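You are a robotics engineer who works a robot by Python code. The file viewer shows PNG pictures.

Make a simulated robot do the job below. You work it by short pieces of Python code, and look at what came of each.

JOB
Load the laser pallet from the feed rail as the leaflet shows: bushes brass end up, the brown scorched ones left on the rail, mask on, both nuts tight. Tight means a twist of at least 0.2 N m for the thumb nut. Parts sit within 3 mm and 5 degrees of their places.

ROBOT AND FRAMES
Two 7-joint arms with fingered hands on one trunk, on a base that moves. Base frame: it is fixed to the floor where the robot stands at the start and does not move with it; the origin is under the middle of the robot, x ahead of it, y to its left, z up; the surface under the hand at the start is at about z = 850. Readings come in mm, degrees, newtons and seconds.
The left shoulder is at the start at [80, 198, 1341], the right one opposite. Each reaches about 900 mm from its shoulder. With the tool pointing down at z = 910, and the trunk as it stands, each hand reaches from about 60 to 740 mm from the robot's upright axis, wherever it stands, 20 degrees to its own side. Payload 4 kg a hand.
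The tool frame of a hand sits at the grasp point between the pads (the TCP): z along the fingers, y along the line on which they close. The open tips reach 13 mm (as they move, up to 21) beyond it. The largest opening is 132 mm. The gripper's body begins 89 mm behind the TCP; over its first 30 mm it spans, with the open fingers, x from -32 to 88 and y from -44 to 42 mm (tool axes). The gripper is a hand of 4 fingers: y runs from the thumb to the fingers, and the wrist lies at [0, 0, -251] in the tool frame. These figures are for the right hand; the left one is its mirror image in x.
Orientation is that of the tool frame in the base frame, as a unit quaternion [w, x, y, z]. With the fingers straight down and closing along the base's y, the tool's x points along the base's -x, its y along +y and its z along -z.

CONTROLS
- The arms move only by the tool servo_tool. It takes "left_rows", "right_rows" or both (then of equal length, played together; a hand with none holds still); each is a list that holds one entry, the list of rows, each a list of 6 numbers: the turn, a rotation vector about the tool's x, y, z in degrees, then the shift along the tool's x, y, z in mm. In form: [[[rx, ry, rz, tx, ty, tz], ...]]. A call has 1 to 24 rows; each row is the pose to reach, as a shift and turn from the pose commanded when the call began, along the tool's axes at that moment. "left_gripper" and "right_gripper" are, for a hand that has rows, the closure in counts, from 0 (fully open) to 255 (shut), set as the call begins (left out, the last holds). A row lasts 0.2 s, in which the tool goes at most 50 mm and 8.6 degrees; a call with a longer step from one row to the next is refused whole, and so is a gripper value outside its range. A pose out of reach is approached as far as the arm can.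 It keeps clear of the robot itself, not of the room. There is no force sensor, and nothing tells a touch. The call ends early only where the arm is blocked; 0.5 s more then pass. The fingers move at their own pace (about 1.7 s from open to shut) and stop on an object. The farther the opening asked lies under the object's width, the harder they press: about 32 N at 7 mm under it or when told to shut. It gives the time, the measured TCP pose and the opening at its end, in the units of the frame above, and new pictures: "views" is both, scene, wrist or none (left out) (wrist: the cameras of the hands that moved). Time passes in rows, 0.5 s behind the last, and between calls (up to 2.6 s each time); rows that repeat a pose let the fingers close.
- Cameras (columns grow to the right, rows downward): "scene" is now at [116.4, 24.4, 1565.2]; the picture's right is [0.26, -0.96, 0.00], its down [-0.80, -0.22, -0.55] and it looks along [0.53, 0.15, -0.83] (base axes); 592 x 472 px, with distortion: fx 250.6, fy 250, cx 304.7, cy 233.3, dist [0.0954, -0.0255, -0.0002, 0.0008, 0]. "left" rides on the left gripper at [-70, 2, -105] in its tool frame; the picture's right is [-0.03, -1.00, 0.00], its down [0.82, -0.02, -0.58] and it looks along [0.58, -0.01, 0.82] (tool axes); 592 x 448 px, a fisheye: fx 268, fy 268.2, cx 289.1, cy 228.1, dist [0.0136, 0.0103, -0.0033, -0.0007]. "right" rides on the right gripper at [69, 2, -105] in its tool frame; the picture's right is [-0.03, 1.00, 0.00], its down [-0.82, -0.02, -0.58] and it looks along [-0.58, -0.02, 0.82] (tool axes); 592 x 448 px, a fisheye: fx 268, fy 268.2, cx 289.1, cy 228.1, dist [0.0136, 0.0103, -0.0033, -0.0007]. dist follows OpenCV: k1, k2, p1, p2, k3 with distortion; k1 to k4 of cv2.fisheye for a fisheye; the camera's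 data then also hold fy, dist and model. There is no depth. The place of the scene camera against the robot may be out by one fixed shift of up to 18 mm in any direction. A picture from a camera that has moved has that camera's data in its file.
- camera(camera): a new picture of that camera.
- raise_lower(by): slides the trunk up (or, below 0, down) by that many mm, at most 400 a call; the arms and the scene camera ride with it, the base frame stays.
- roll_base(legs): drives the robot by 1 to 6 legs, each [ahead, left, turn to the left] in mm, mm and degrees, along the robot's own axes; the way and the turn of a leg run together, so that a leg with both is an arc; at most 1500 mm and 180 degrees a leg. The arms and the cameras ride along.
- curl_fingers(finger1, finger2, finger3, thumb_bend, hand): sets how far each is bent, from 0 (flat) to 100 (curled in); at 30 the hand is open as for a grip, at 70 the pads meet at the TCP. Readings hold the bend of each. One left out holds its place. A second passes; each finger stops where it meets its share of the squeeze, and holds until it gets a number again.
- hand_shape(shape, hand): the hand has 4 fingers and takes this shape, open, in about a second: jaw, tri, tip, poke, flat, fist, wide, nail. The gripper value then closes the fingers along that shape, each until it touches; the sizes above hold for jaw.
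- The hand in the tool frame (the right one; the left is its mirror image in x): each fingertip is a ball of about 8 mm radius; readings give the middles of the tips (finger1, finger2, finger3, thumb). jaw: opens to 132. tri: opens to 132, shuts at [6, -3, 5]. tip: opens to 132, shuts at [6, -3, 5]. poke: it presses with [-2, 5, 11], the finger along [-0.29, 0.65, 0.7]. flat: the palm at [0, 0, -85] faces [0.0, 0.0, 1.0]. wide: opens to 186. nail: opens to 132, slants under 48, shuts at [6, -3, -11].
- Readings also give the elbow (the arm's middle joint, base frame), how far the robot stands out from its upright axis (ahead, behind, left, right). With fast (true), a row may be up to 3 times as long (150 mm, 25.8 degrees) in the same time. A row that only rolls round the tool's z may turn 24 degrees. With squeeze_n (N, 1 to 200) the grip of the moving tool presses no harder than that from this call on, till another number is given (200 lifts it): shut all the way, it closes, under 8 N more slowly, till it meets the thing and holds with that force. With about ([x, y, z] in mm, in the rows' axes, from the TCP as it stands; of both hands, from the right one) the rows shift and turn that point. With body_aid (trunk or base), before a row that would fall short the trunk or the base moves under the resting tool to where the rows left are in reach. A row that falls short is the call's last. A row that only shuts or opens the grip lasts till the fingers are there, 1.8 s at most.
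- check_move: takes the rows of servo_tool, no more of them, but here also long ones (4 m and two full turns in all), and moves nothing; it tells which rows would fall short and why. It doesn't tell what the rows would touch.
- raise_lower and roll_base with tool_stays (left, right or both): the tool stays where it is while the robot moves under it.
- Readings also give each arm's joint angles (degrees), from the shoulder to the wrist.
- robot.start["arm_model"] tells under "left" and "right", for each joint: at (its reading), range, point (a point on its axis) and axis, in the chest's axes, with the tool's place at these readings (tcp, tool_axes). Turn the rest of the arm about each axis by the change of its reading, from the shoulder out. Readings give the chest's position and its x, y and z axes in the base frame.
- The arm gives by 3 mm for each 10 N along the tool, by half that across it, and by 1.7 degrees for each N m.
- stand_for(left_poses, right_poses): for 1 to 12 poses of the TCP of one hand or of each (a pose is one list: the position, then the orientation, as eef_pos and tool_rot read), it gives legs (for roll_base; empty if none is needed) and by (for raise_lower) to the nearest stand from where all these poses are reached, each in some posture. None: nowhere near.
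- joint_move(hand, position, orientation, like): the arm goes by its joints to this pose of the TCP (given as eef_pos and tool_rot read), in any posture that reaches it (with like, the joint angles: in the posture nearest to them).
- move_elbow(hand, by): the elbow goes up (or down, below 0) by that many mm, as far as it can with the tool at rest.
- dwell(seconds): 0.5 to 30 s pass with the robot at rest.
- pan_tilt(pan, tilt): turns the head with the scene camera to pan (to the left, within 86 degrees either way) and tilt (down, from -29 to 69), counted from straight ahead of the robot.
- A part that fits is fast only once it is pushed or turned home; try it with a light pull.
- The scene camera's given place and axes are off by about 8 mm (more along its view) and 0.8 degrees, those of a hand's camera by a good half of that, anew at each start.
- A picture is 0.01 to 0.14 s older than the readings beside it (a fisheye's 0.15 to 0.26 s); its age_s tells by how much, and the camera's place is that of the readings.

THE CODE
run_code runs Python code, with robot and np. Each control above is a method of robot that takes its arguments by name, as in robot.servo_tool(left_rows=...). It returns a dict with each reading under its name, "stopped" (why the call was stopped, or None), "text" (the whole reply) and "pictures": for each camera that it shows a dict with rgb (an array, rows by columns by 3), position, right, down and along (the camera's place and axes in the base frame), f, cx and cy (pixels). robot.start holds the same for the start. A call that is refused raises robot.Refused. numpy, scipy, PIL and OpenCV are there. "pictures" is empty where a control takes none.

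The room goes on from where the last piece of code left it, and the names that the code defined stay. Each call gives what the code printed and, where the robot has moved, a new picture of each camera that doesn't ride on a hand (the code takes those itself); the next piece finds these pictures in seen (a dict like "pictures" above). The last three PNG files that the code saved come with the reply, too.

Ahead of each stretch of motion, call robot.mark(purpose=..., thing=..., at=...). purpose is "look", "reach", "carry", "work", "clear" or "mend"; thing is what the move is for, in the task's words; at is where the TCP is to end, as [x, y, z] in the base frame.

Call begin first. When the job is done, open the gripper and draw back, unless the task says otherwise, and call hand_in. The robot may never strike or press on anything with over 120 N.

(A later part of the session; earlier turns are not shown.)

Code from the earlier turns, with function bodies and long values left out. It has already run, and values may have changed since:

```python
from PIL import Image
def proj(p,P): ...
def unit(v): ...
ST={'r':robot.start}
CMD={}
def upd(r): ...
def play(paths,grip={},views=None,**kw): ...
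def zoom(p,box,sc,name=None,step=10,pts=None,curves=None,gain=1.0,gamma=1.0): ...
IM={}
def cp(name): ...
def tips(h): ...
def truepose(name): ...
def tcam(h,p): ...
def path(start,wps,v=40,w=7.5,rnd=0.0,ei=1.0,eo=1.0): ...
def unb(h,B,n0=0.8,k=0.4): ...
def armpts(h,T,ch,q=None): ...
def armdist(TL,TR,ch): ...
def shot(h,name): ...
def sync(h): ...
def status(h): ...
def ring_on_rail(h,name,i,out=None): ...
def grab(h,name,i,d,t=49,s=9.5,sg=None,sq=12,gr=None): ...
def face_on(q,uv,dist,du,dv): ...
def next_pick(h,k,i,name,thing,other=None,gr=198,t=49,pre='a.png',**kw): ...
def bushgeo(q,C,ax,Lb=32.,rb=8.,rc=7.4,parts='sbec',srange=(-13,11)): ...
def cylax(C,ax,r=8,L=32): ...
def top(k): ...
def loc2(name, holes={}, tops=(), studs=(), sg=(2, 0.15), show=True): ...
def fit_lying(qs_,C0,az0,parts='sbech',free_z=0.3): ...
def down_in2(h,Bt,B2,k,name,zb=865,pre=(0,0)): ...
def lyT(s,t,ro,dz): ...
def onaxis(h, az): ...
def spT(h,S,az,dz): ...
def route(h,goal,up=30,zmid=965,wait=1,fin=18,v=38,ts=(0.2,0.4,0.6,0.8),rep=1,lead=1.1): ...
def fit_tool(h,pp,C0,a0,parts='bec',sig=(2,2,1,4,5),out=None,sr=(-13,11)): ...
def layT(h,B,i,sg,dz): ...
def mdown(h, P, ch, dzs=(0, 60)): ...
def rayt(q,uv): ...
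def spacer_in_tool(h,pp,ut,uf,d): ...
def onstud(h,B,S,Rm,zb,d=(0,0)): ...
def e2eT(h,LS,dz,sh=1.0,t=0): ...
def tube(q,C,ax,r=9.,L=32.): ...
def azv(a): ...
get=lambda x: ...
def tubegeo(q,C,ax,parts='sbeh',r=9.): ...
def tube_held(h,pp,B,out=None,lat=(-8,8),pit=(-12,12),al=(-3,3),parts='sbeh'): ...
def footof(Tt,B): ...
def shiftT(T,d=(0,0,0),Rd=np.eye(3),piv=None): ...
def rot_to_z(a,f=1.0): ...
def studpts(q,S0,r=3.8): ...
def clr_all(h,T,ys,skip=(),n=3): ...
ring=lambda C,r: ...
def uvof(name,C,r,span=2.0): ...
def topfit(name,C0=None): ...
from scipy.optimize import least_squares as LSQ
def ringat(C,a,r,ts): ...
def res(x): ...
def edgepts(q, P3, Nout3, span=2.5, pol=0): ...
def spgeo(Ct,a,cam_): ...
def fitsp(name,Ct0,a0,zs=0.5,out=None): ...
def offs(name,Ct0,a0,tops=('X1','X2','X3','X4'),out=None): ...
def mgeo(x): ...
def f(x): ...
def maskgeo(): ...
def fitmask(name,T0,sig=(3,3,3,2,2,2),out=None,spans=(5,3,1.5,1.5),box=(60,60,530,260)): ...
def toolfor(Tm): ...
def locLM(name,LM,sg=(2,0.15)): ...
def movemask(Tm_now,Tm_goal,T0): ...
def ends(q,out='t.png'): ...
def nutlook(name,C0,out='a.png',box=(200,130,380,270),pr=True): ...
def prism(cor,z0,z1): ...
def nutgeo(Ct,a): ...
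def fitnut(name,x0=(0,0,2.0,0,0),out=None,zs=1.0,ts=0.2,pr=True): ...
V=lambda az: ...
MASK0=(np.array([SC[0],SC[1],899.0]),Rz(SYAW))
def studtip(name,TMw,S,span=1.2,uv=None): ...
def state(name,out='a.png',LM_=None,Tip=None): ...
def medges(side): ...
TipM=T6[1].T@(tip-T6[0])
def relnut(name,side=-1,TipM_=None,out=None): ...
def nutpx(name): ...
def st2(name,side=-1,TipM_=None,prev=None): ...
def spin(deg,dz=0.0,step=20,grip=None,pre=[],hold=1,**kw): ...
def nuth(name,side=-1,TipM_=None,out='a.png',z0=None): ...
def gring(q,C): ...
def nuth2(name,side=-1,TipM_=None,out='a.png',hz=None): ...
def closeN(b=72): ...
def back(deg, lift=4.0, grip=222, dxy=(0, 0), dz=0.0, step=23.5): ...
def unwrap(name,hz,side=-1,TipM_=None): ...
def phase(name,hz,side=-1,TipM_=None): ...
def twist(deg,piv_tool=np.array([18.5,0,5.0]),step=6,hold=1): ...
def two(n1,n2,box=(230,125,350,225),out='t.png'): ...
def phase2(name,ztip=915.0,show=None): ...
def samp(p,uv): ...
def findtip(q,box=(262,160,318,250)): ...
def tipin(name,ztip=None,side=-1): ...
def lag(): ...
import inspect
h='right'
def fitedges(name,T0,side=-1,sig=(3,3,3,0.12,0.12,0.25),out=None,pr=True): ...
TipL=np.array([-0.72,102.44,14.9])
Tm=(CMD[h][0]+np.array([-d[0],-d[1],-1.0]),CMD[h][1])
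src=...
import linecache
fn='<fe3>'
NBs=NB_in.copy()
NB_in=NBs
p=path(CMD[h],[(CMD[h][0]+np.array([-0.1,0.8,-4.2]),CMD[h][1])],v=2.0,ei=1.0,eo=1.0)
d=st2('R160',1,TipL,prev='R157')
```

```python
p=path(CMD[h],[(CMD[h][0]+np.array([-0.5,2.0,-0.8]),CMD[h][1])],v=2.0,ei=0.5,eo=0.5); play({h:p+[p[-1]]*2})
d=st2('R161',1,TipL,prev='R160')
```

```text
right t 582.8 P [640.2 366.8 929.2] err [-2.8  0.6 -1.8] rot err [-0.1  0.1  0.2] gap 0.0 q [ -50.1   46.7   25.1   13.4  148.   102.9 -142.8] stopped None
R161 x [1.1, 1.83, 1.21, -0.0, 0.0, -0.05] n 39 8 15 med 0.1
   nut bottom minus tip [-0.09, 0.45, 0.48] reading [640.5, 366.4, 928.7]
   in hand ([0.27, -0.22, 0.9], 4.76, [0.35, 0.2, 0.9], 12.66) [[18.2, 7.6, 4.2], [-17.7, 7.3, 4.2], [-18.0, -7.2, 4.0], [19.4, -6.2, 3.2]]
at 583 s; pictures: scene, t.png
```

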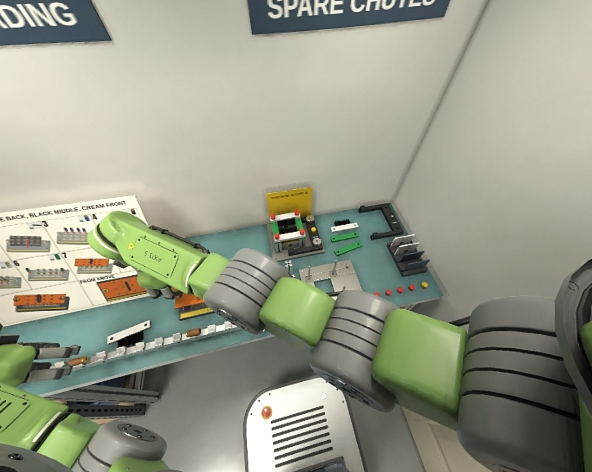

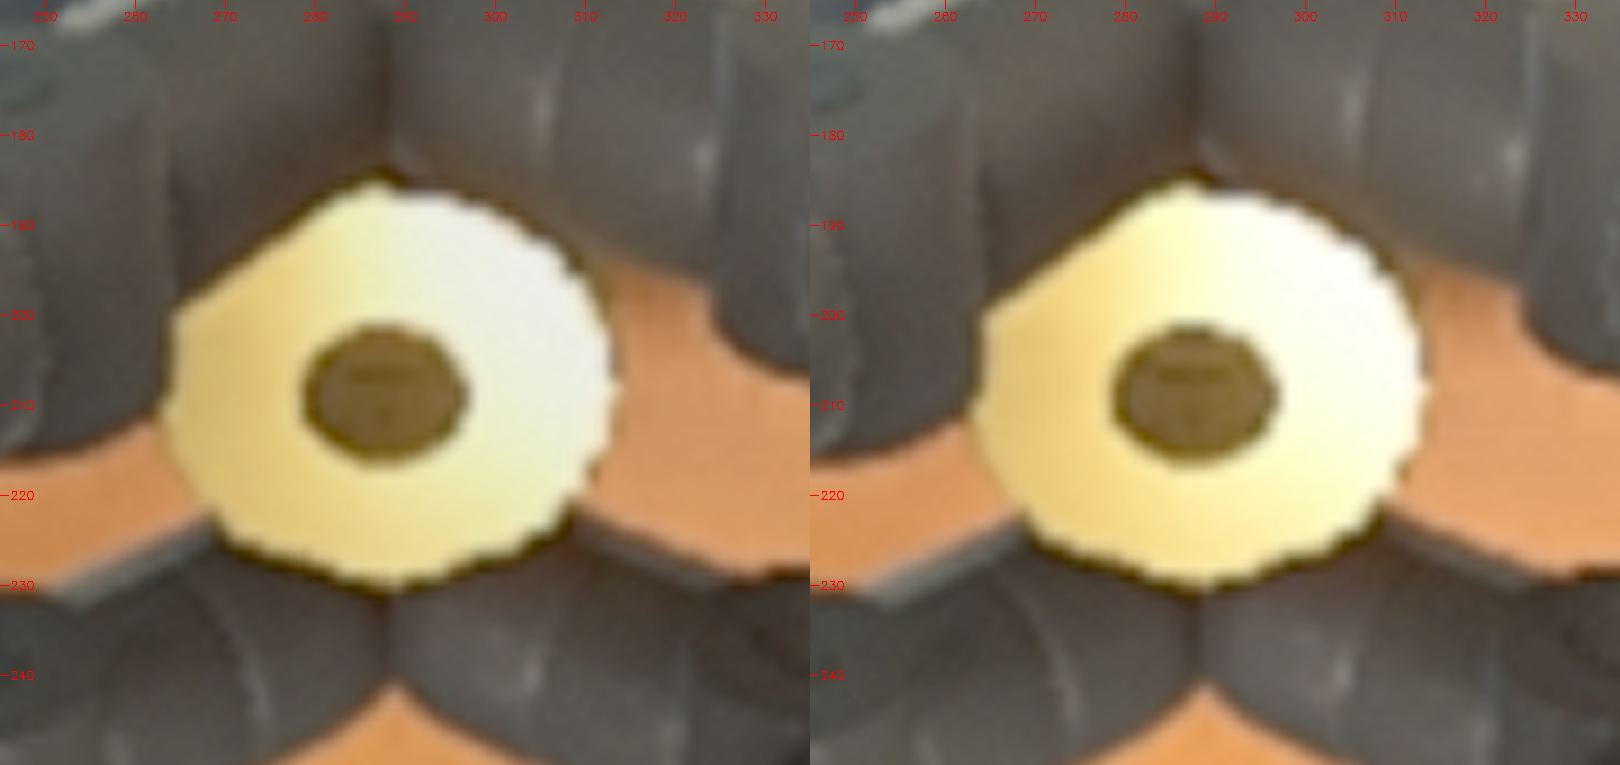

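```python
p=path(CMD[h],[(CMD[h][0]+np.array([0.0,0.1,-5.0]),CMD[h][1])],v=1.6,ei=0.5,eo=0.5); play({h:p+[p[-1]]*2})
d=st2('R162',1,TipL,prev='R161')
```

```text
right t 584.5 P [640.6 366.1 923.8] err [-2.4 -0.2 -2.2] rot err [-0.2  0.1  0.2] gap 0.0 q [ -50.2   47.2   23.7   13.6  148.4  101.9 -142.2] stopped None
R162 x [2.35, 2.16, 1.6, -0.01, -0.01, -0.19] n 37 8 12 med 0.15
   nut bottom minus tip [-1.15, -0.04, -5.04] reading [640.7, 366.2, 923.6]
   in hand ([-1.04, -0.58, 0.9], 4.51, [-2.16, -0.27, 0.9], 12.98) [[18.2, 7.6, 4.2], [-17.9, 2.7, 1.5], [-18.0, -7.2, 4.0], [19.4, -6.2, 3.2]]
at 584 s; pictures: scene, t.png
```

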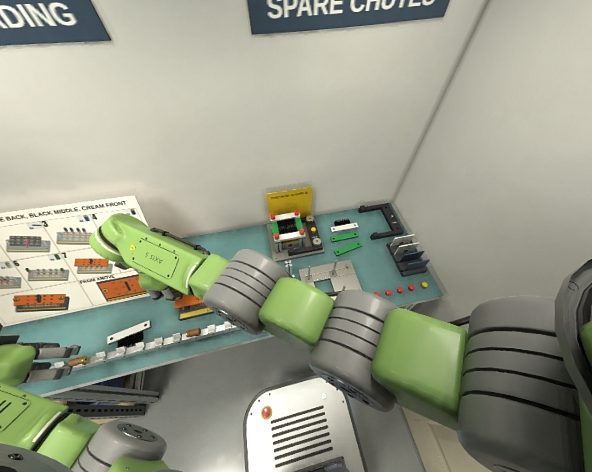

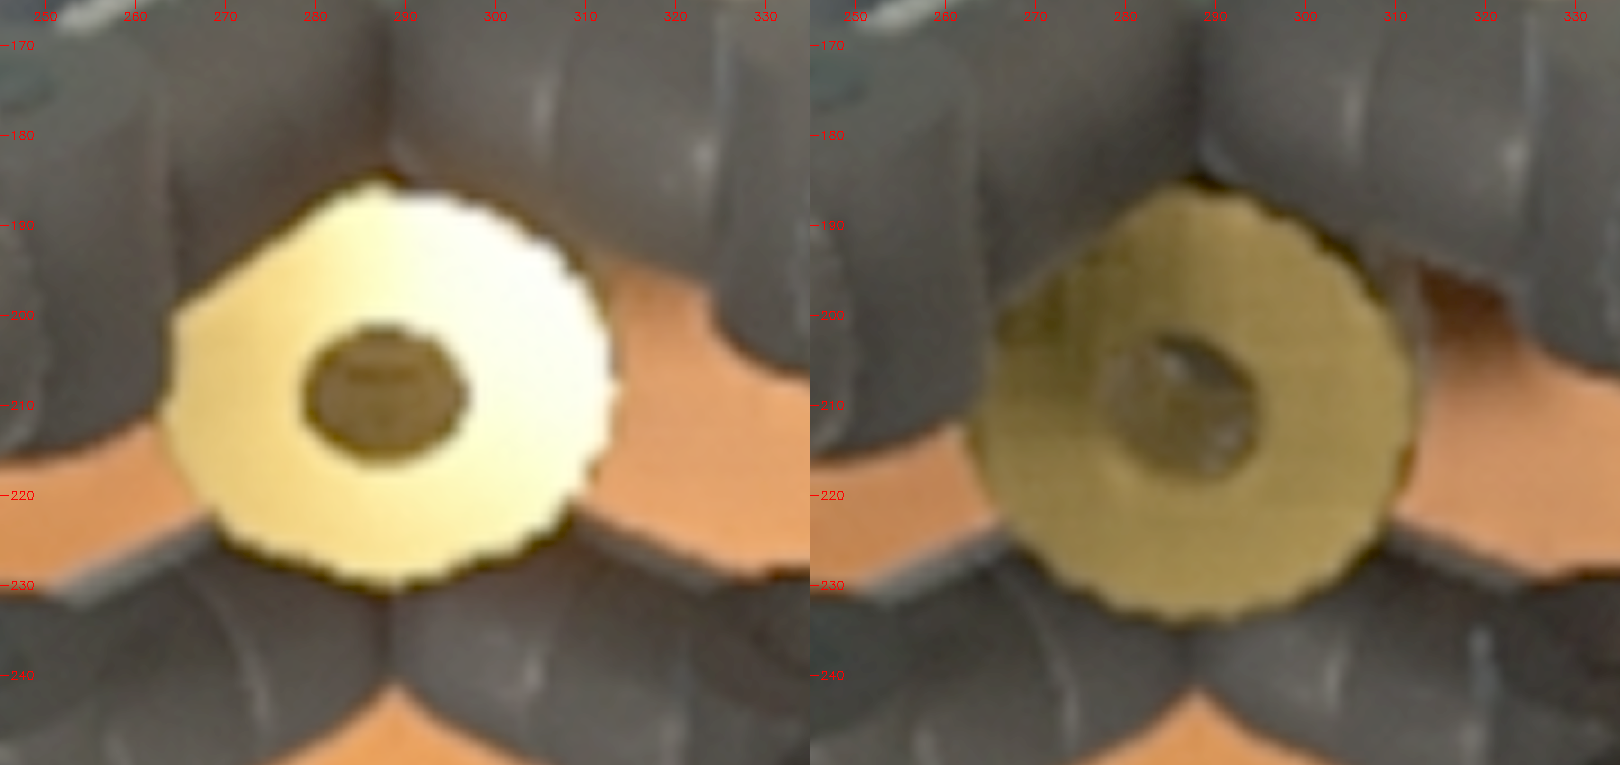

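```python
for n in ('R163','R164'): shot(h,n)
avg=np.mean([IM[n]['p']['rgb'].astype(float) for n in ('R162','R163','R164')],0)
for x0 in ((-1,-0.5,0.5,0.2,-0.2),(-1,-0.5,1.5,0.1,-0.1),(-2,0,0,0.3,-0.3)):
    for n in ('R163','R164'): x=fitnut(n,x0=x0,zs=3,ts=0.5,out='a.png')
q=dict(cp('R164')); q['rgb']=avg.clip(0,255).astype(np.uint8)
zoom(q,(250,170,330,250),12,'b.png',gamma=0.7)
print(ST['r']['text'][:1500])
```

```text
R163 nut top in tool [-1.59, -0.97, 2.17] tilt deg [8.3, -9.0] med 0.3
R164 nut top in tool [-1.69, -1.01, 2.39] tilt deg [8.9, -9.3] med 0.27
R163 nut top in tool [-1.6, -0.98, 2.18] tilt deg [8.3, -9.2] med 0.3
R164 nut top in tool [-1.56, -1.01, 2.15] tilt deg [8.5, -9.3] med 0.26
R163 nut top in tool [-3.6, -0.79, 5.37] tilt deg [11.9, -7.0] med 0.29
R164 nut top in tool [-6.28, -0.5, 9.92] tilt deg [20.1, -9.3] med 0.39
time_s: 584.5
left_eef_pos: [510.6, 571.0, 977.6]
left_tool_rot: [0.023, 0.976, -0.173, 0.128]
left_finger_gap: 26.2
left_shape: tip
left_bend: [62.0, 62.0, 62.0, 62.0]
left_fingertips: [[-18.7, 21.1, 5.0], [17.3, 20.8, 4.7], [18.0, -19.9, 4.7], [-18.5, -21.0, 4.6]]
left_joint angles: [56.8, -29.2, 67.5, 77.6, 137.6, 145.2, -37.9]
left_elbow: [284.3, 351.2, 1120.8]
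right_eef_pos: [640.6, 366.1, 923.8]
right_tool_rot: [0.001, 0.818, 0.575, -0.002]
right_finger_gap: 0.0
right_shape: fingers
right_bend: [71.0, 73.0, 71.0, 71.0]
right_fingertips: [[18.2, 7.6, 4.2], [-17.9, 2.7, 1.5], [-18.0, -7.2, 4.0], [19.4, -6.2, 3.2]]
right_joint angles: [-50.2, 47.2, 23.7, 13.6, 148.4, 101.9, -142.2]
right_elbow: [444.9, 136.2, 1241.0]
right joints allow a turn about the tool's z of: [320.0, -30.0]
trunk travel left (down, up): [-788.0, 52.0]
robot x, y, heading: [177.0, 110.3, -0.5]
stands out: [519.0, 275.0, 539.0, 291.0]
chest position: [177.8, 113.9, 1375.7]
chest axes: [[0.9999, -0.012, -0.0018], [0.012, 0.9999, -0.0017], [0.0018, 0.0017, 1.0]]
head pan, tilt: [-11.9, 56.0]
at 584 s; pictures: a.png, b.png
```

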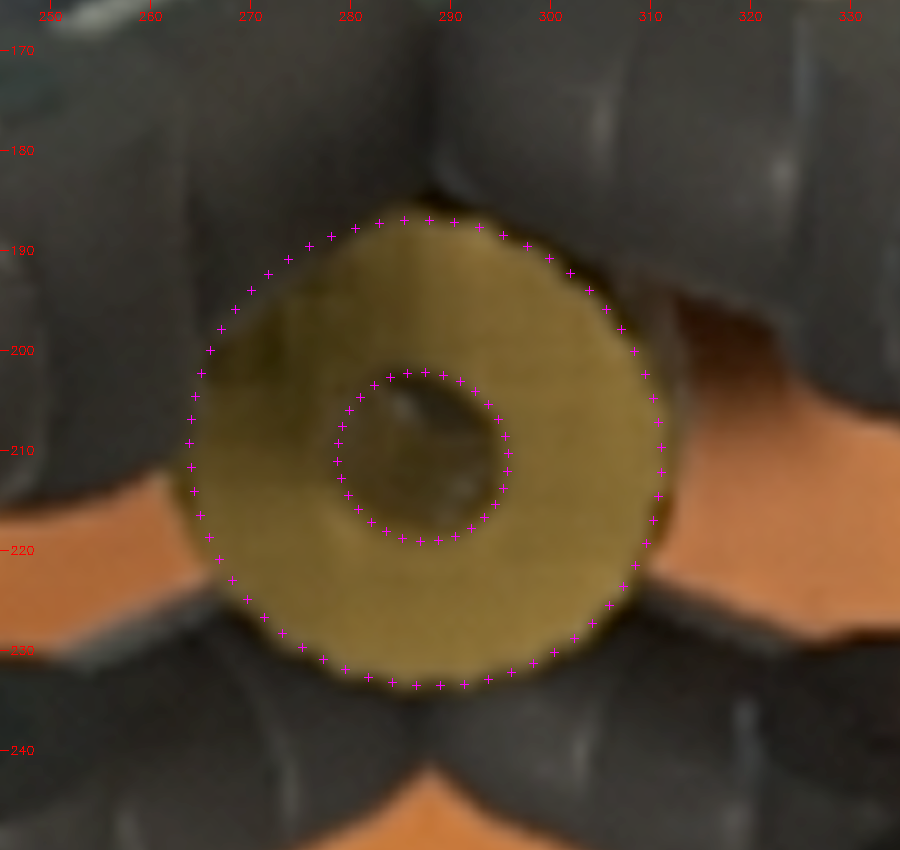

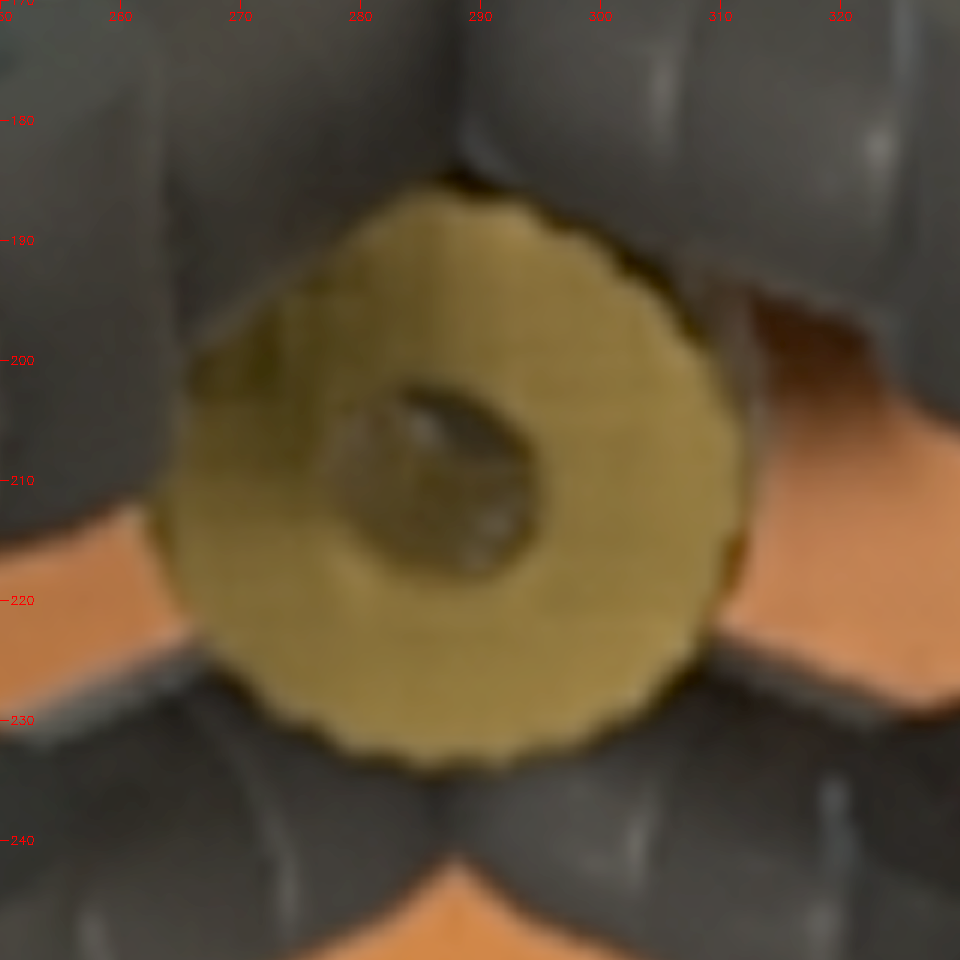

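```python
def stud_in_tool(n,side,Tp):
    T=fitedges(n,MASK0,side,pr=False); P_,R_=truepose(n); S=T[0]+T[1]@Tp; return S,R_.T@(S-P_)
ims=[]
for n,side,Tp in (('R120',-1,TipM),('R121',-1,TipM),('R122',-1,TipM),('R164',1,TipL)):
    S,st=stud_in_tool(n,side,Tp); print(n,'stud tip in tool',st.round(2)); q=dict(cp(n))
    if n=='R164': q['rgb']=avg.clip(0,255).astype(np.uint8)
    row=[]
    for pts in (None,proj(q,ring(S,2.9))):
        zoom(q,(272,192,304,224),12,'t.png',gamma=0.6,pts=pts); row.append(np.array(Image.open('t.png')))
    ims.append(np.vstack(row))
Image.fromarray(np.hstack(ims)).save('t.png')
two('R120','R164',box=(230,140,350,260),out='a.png')
```

```text
R120 stud tip in tool [0.4 0.7 8.8]
R121 stud tip in tool [-0.7 -0.6  8.4]
R122 stud tip in tool [0.6 1.5 7.7]
R164 stud tip in tool [0.4 0.9 8. ]
at 584 s; pictures: t.png, a.png
```

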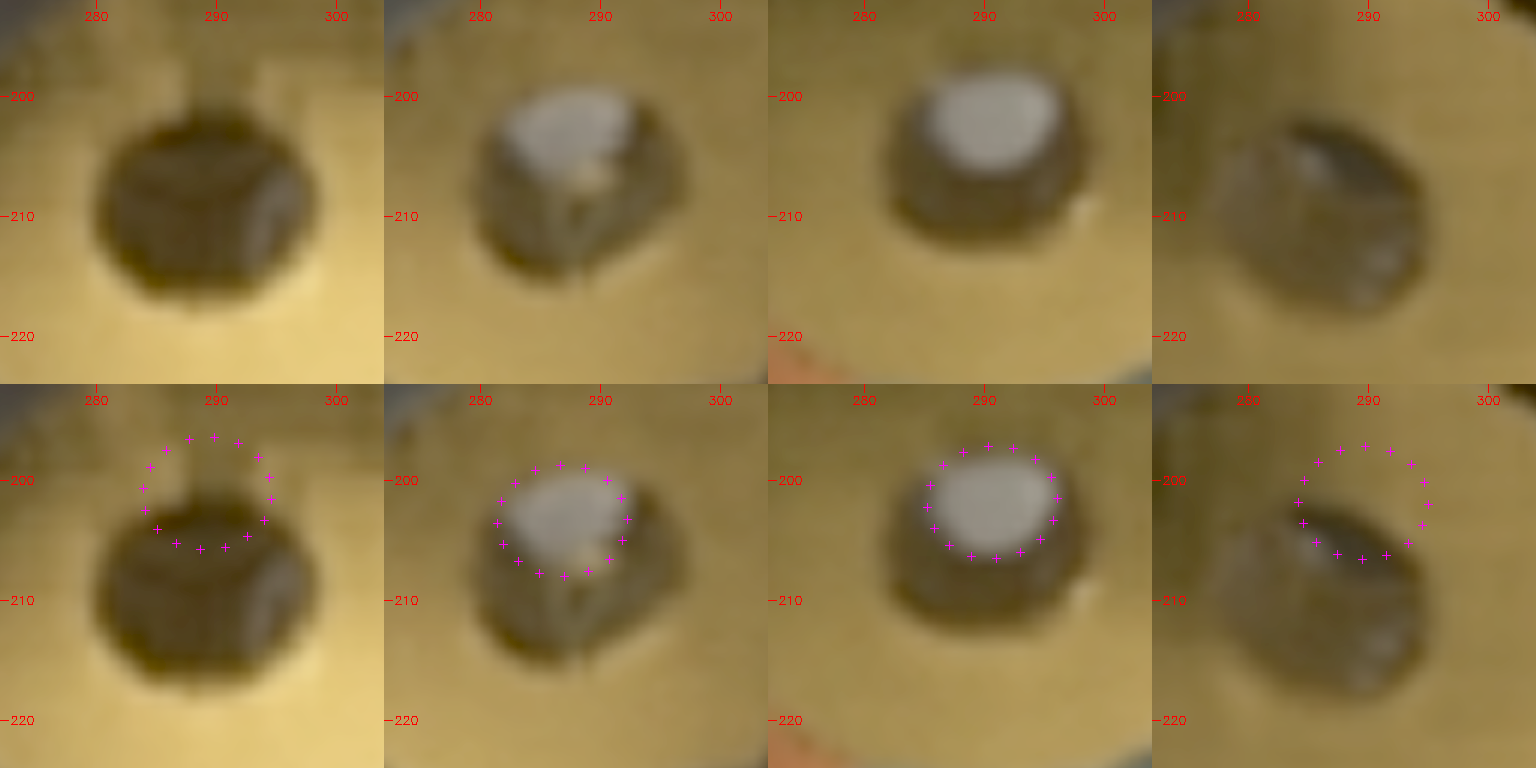

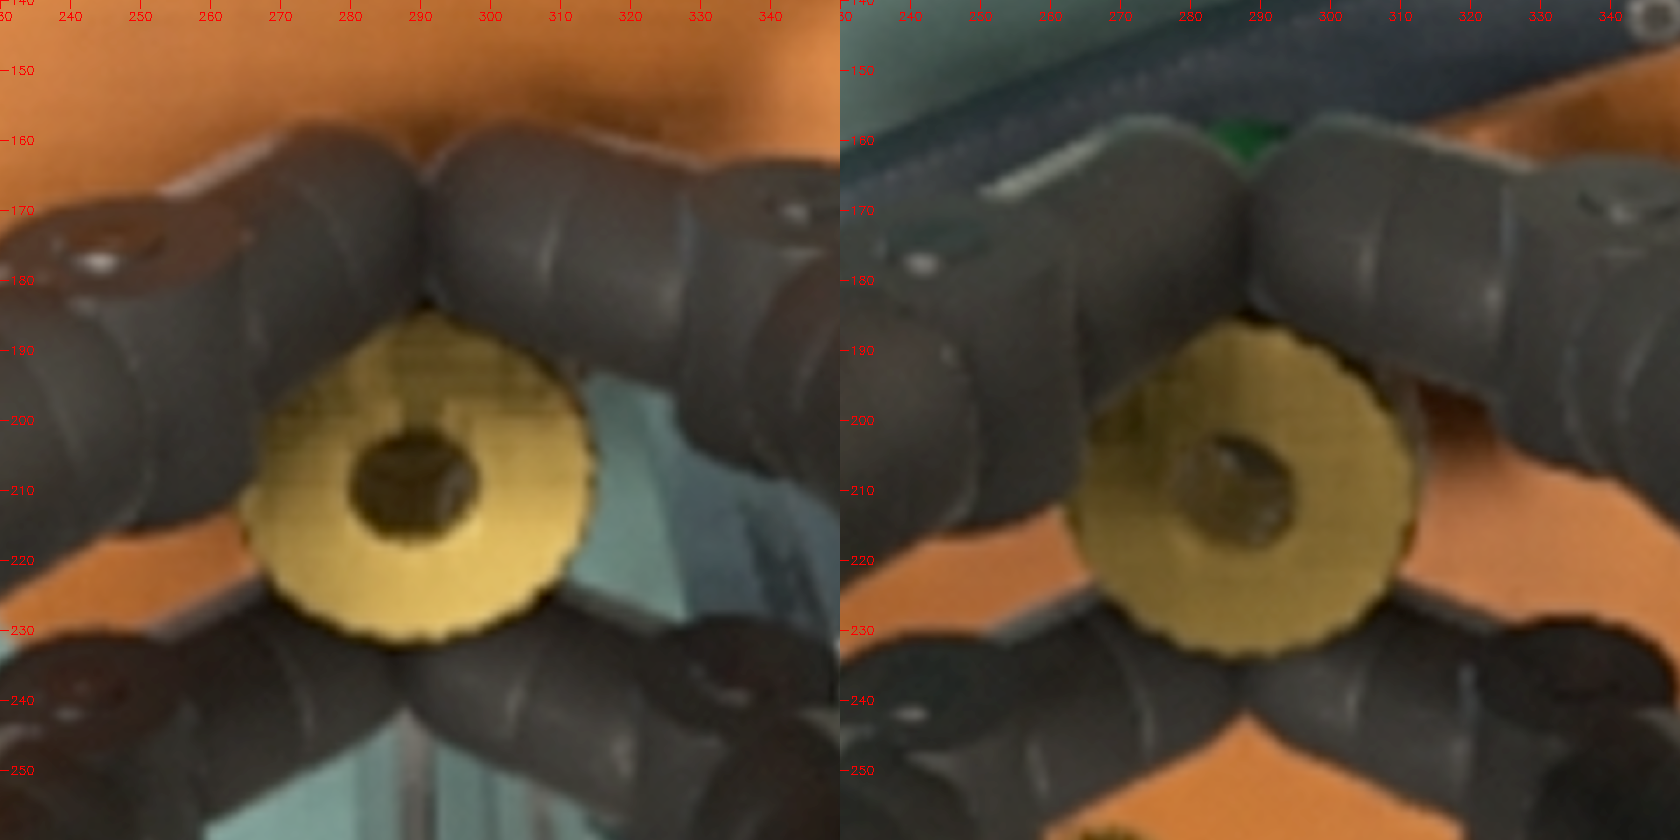

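```python
acc=[]
for i in range(6):
    shot('left','L300'); acc.append(IM['L300']['p']['rgb'].astype(float))
q=dict(cp('L300')); q['rgb']=np.mean(acc,0).clip(0,255).astype(np.uint8)
u=proj(q,np.array([[640.5,365,918.]]))[0]; print(u)
Image.fromarray(q['rgb']).resize((1184,896)).save('a.png')
zoom(q,(int(u[0])-35,int(u[1])-35,int(u[0])+35,int(u[1])+35),13,'b.png',gamma=0.7)
```

```text
[166.1 284.3]
at 584 s; pictures: a.png, b.png
```

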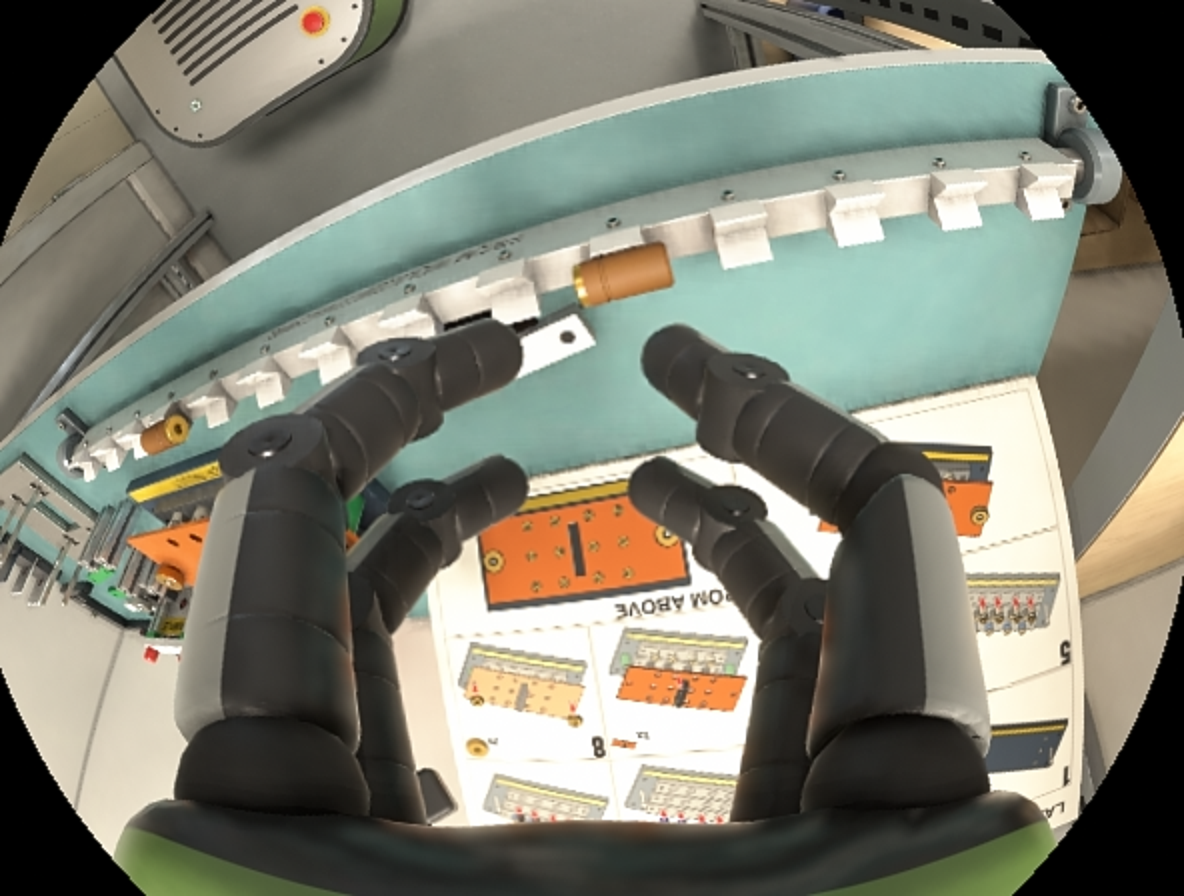

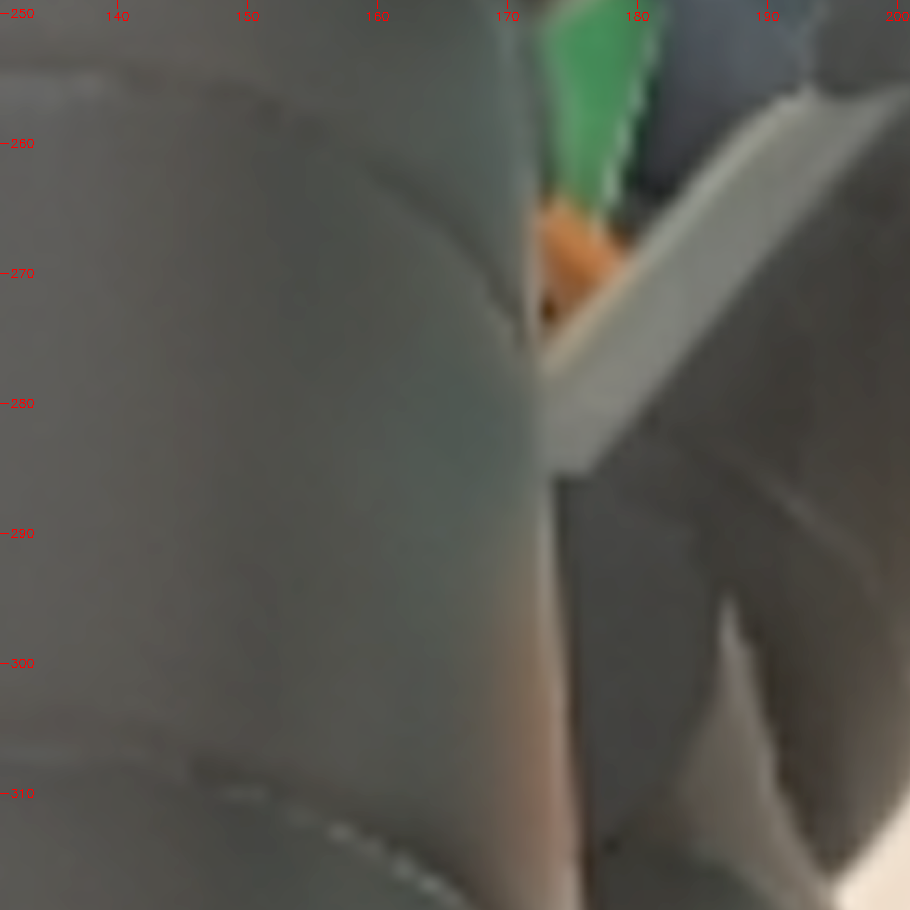

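```python
robot.mark(purpose='mend',thing='second thumb nut',at=[640.7,366.2,923.6])
closeN(66); status(h); print(tips(h).tolist())
shot(h,'R165'); print(stud_in_tool('R165',1,TipL)[1].round(2)); fitnut('R165',x0=(0.4,0.9,2,0,0),zs=3,ts=0.4)
two('R164','R165',box=(245,160,335,250))
```

```text
right t 585.6 P [640.5 367.1 923.4] err [-2.5  0.8 -2.6] rot err [-0.1  0.1  0.2] gap 14.4 q [ -50.2   47.1   23.9   13.6  148.4  102.  -142.3] stopped None
[[18.2, 15.2, 5.5], [-17.5, 15.2, 4.8], [-17.5, -15.6, 5.2], [18.3, -14.7, 6.1]]
[-0.5  1.   8.3]
R165 nut top in tool [-2.47, 0.99, 7.43] tilt deg [3.2, 0.0] med 0.7
at 586 s; pictures: scene, t.png
```

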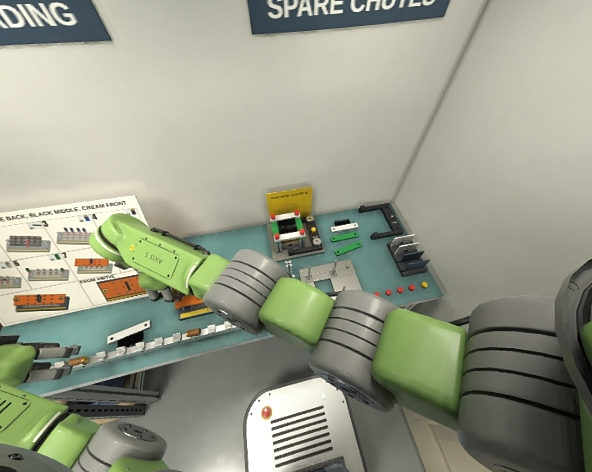

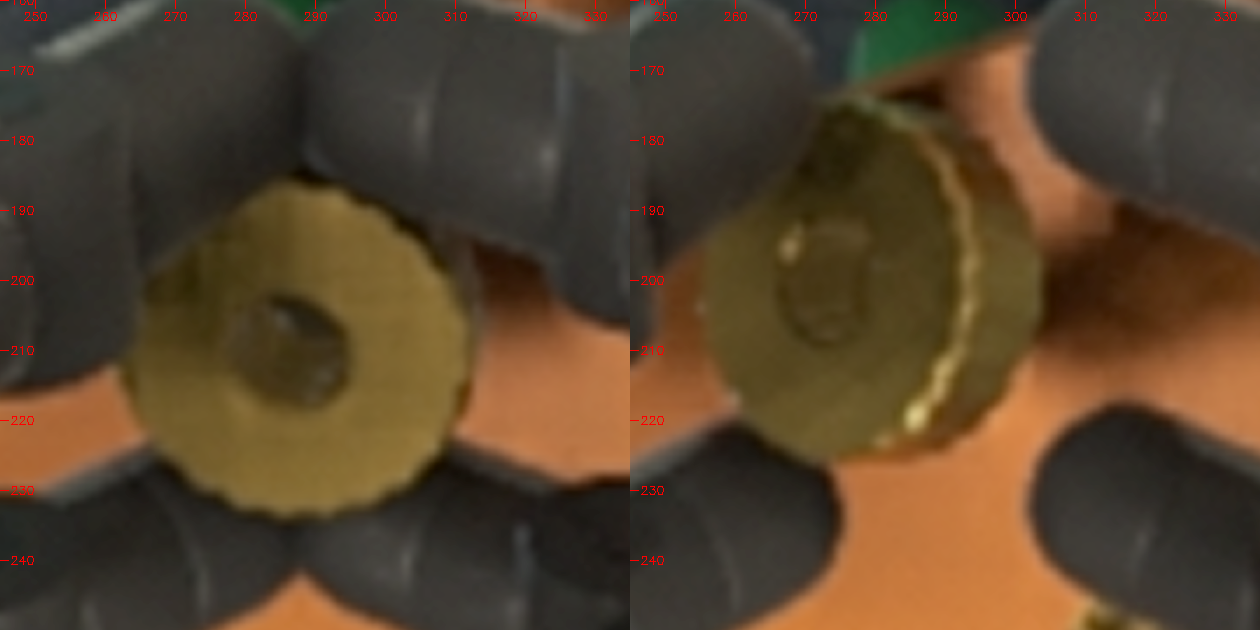

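```python
acc=[]
for i in range(6):
    shot(h,'R166'); acc.append(IM['R166']['p']['rgb'].astype(float))
q=dict(cp('R166')); q['rgb']=np.mean(acc,0).clip(0,255).astype(np.uint8); Q166=q
S,st=stud_in_tool('R166',1,TipL); print(st)
zoom(q,(235,150,335,260),9,'a.png',gamma=0.6,pts=proj(q,ring(S,2.9)))
Image.fromarray(q['rgb']).resize((1184,896)).save('b.png')
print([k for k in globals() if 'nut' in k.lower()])
```

```text
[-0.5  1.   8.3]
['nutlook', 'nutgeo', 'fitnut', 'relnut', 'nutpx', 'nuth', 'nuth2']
at 586 s; pictures: a.png, b.png
```

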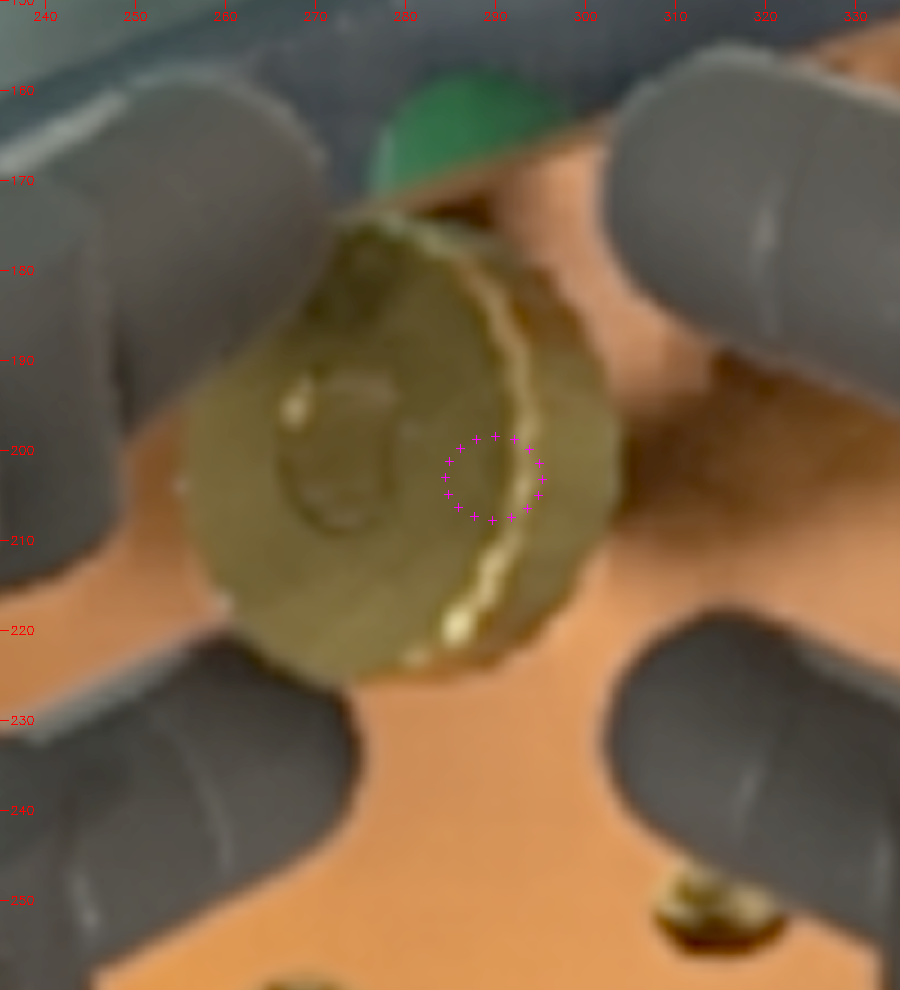

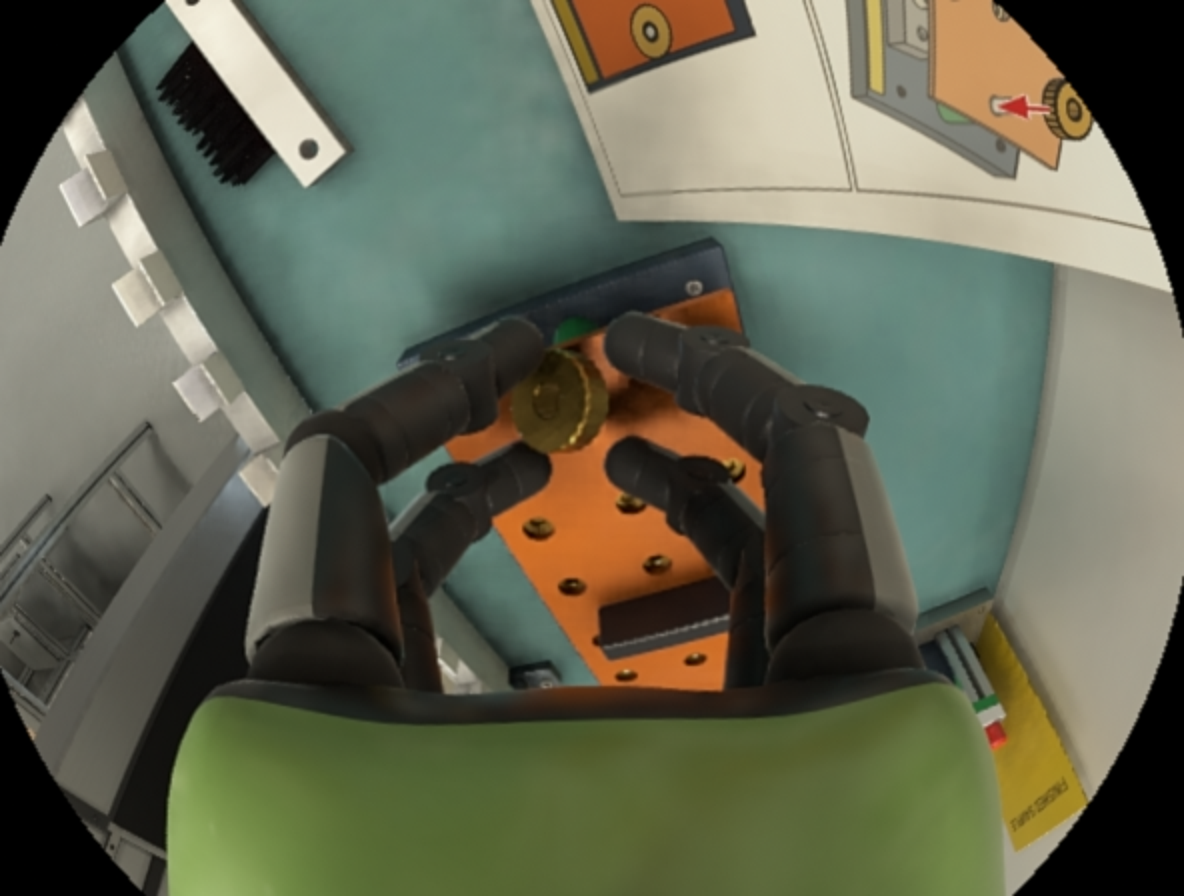

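```python
qt=dict(tcam('right',IM['R166']['p'])); qt['rgb']=Q166['rgb']
print(qt['position'])
# hand-picked points (picture px) on the top face's rim, the hole's rim and the head's lower rim
top=np.array([[255.6,198],[255.8,205],[257.3,211.5],[260,217.2],[263.5,221.3],[268,224.5],[273,225.8],[281,223],[285.7,219.5],[289.3,213.5],[292.3,207],[293.5,200],[292.8,192],[290,185],[286,179.5],[281,175.5],[276,174]])
hole=np.array([[265.8,201],[267,205.8],[270,208.5],[273.5,209.2],[277,206.5],[279,200],[278.8,194.5],[275.5,191.2],[271,191.5],[267,194.5]])
low=np.array([[303.8,199],[303.5,204],[302,210],[299,216],[295,221],[290,224],[302.5,192],[299.5,186],[295.5,180.5],[290,176.5]])
def circ(C,a,r,n=240):
    e=unit(np.cross(a,[0,1,0.3])); f=np.cross(a,e); t=np.linspace(0,2*np.pi,n); return C+r*(np.outer(np.cos(t),e)+np.outer(np.sin(t),f))
def dist(uv,X): 
    U=proj(qt,X); return np.linalg.norm(uv[:,None]-U[None],axis=2).min(1)
def ax(x): return unit(np.array([x[3],x[4],-1.]))
def f(x):
    a=ax(x); return np.r_[dist(top,circ(x[:3],a,13.0,900)),dist(hole,circ(x[:3],a,4.75,400)),dist(low,circ(x[:3]-x[5]*a,a,13.1,900))]
s=LSQ(f,[2,-8,4,0.3,-0.9,7],diff_step=1e-2,loss='soft_l1',f_scale=0.4); x=s.x; a=ax(x)
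print(x.round(2),a.round(3),np.degrees(np.arccos(-a[2])).round(1),np.abs(s.fun).mean())
for H in (12,13,14): print(H,'bottom centre',(x[:3]-H*a).round(1))
rim=np.vstack([circ(x[:3],a,13.2),circ(x[:3]-x[5]*a,a,13.2)]); print('lowest',rim[rim[:,2].argmax()].round(1))
for i,t in enumerate(tips(h)): print(i,(np.linalg.norm(rim-t,axis=1).min()-8).round(1),rim[np.linalg.norm(rim-t,axis=1).argmin()].round(1))
zoom(qt,(235,150,335,260),9,'a.png',gamma=0.6,pts=proj(qt,np.vstack([circ(x[:3],a,13.0,60),circ(x[:3],a,4.75,20),circ(x[:3]-x[5]*a,a,13.1,60)])))
NX=x.copy()
```

```text
[  71.7    0.  -116.6]
[ 5.1 -7.6  2.3  0.7 -1.   8.5] [ 0.4 -0.6 -0.6] 50.0 0.28548710319946585
12 bottom centre [-0.1  0.  10. ]
13 bottom centre [-0.5  0.6 10.6]
14 bottom centre [-0.9  1.3 11.3]
lowest [ 6.2 -9.3 17.8]
0 3.2 [11.1  6.5  5.6]
1 10.4 [-6.5  2.1 -1.9]
2 2.2 [-9.8 -9.2  7.1]
3 -0.3 [14.8 -9.8 10.9]
at 586 s; pictures: a.png
```

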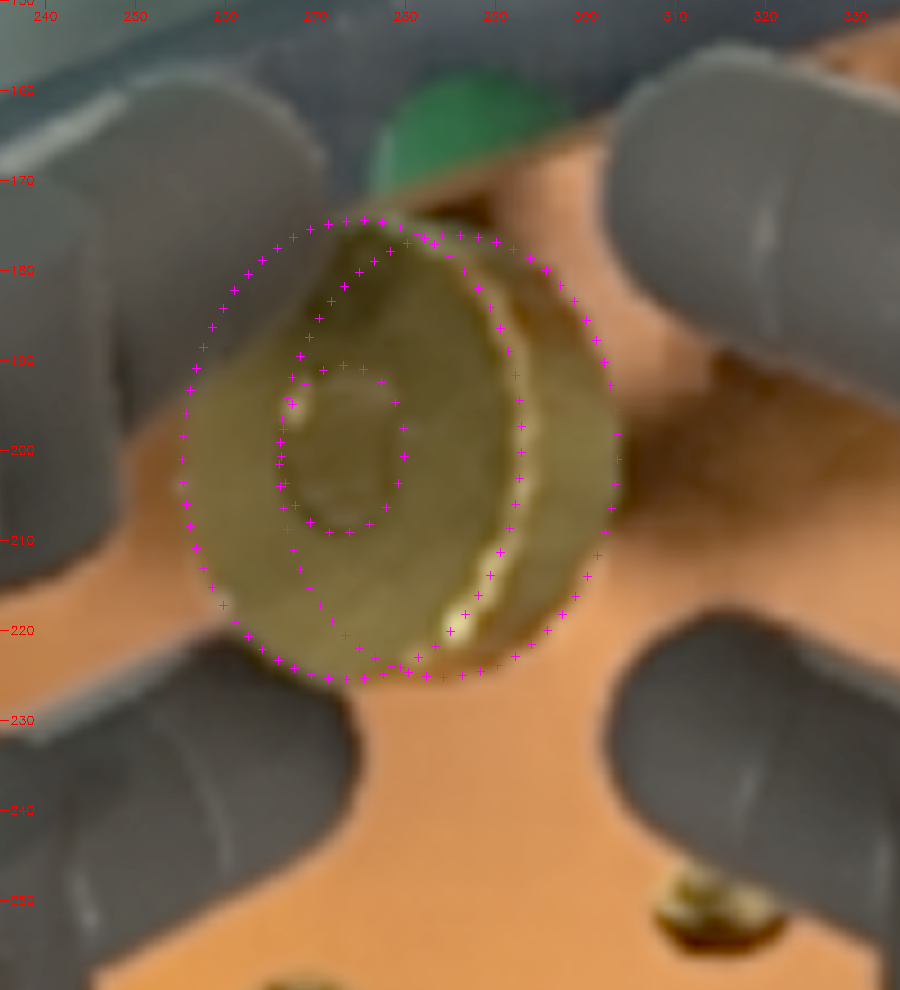

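```python
def avgshot(name,n=5):
    acc=[]
    for i in range(n):
        shot(h,name); acc.append(IM[name]['p']['rgb'].astype(float))
    IM[name]['p']['rgb']=np.mean(acc,0).clip(0,255).astype(np.uint8)
upd(robot.curl_fingers(finger1=71,finger3=69.5,hand=h)); status(h); print(tips(h).tolist())
avgshot('R167'); print(stud_in_tool('R167',1,TipL)[1].round(2))
IM['R166']['p']['rgb']=Q166['rgb']
two('R166','R167',box=(235,150,335,260))
```

```text
right t 586.5 P [640.6 366.9 923.3] err [-2.4  0.6 -2.7] rot err [-0.1  0.1  0.2] gap 6.1 q [ -50.2   47.    24.    13.6  148.4  102.  -142.3] stopped None
[[17.9, 5.7, 4.3], [-17.5, 15.2, 4.8], [-17.8, -10.0, 4.9], [18.3, -14.7, 6.1]]
[-0.1  0.9  8.2]
at 587 s; pictures: scene, t.png
```

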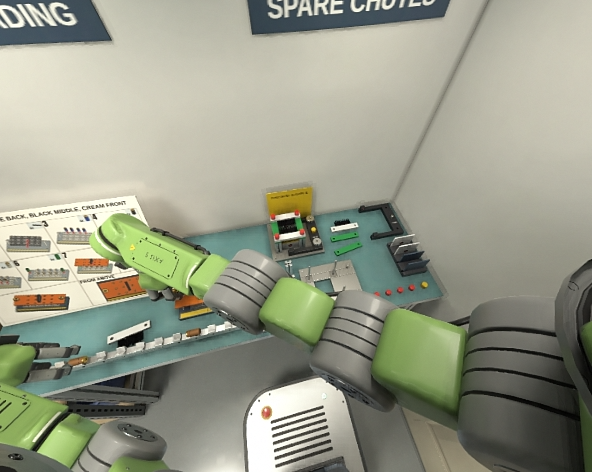

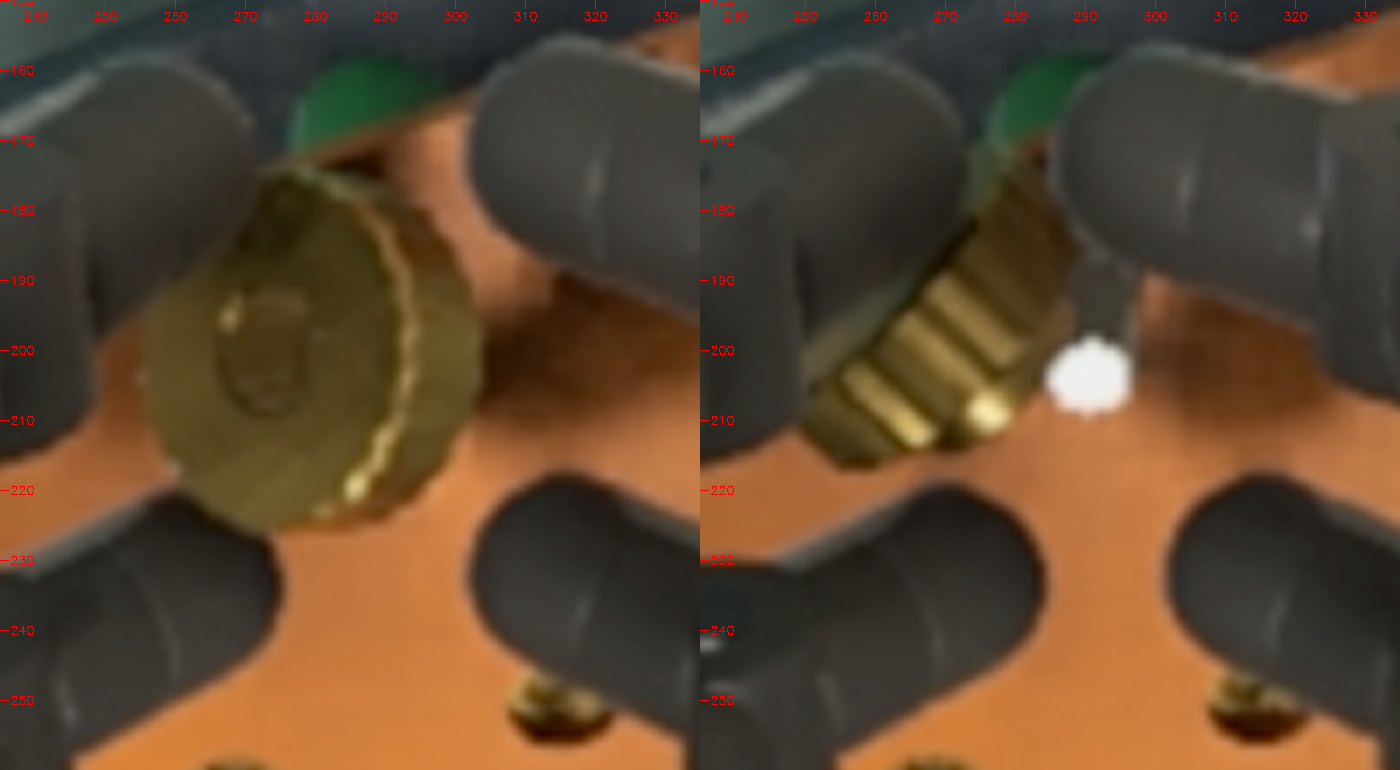

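```python
qt=tcam('right',IM['R167']['p'])
zoom(qt,(235,155,315,235),13,'a.png',gamma=0.55,step=5)
Image.fromarray(cp('R167')['rgb']).resize((1184,896)).save('b.png')
print([ (n,IM[n]['tp'][0].round(0).tolist()) for n in IM if n.startswith('R') and 104<=int(''.join(c for c in n[1:] if c.isdigit()) or 0)<=117])
```

```text
[('R104', [648.0, -245.0, 874.0]), ('R105', [648.0, -245.0, 864.0]), ('R106', [650.0, -245.0, 865.0]), ('R107', [650.0, -244.0, 873.0]), ('R108', [650.0, -244.0, 864.0]), ('R109', [655.0, -242.0, 865.0]), ('R110', [655.0, -242.0, 865.0]), ('R111', [654.0, -242.0, 873.0]), ('R112', [653.0, -244.0, 864.0]), ('R113', [654.0, -242.0, 864.0]), ('R114', [654.0, -244.0, 871.0]), ('R115', [654.0, -244.0, 871.0]), ('R116', [618.0, 135.0, 934.0]), ('R117', [638.0, 158.0, 932.0])]
at 587 s; pictures: a.png, b.png
```

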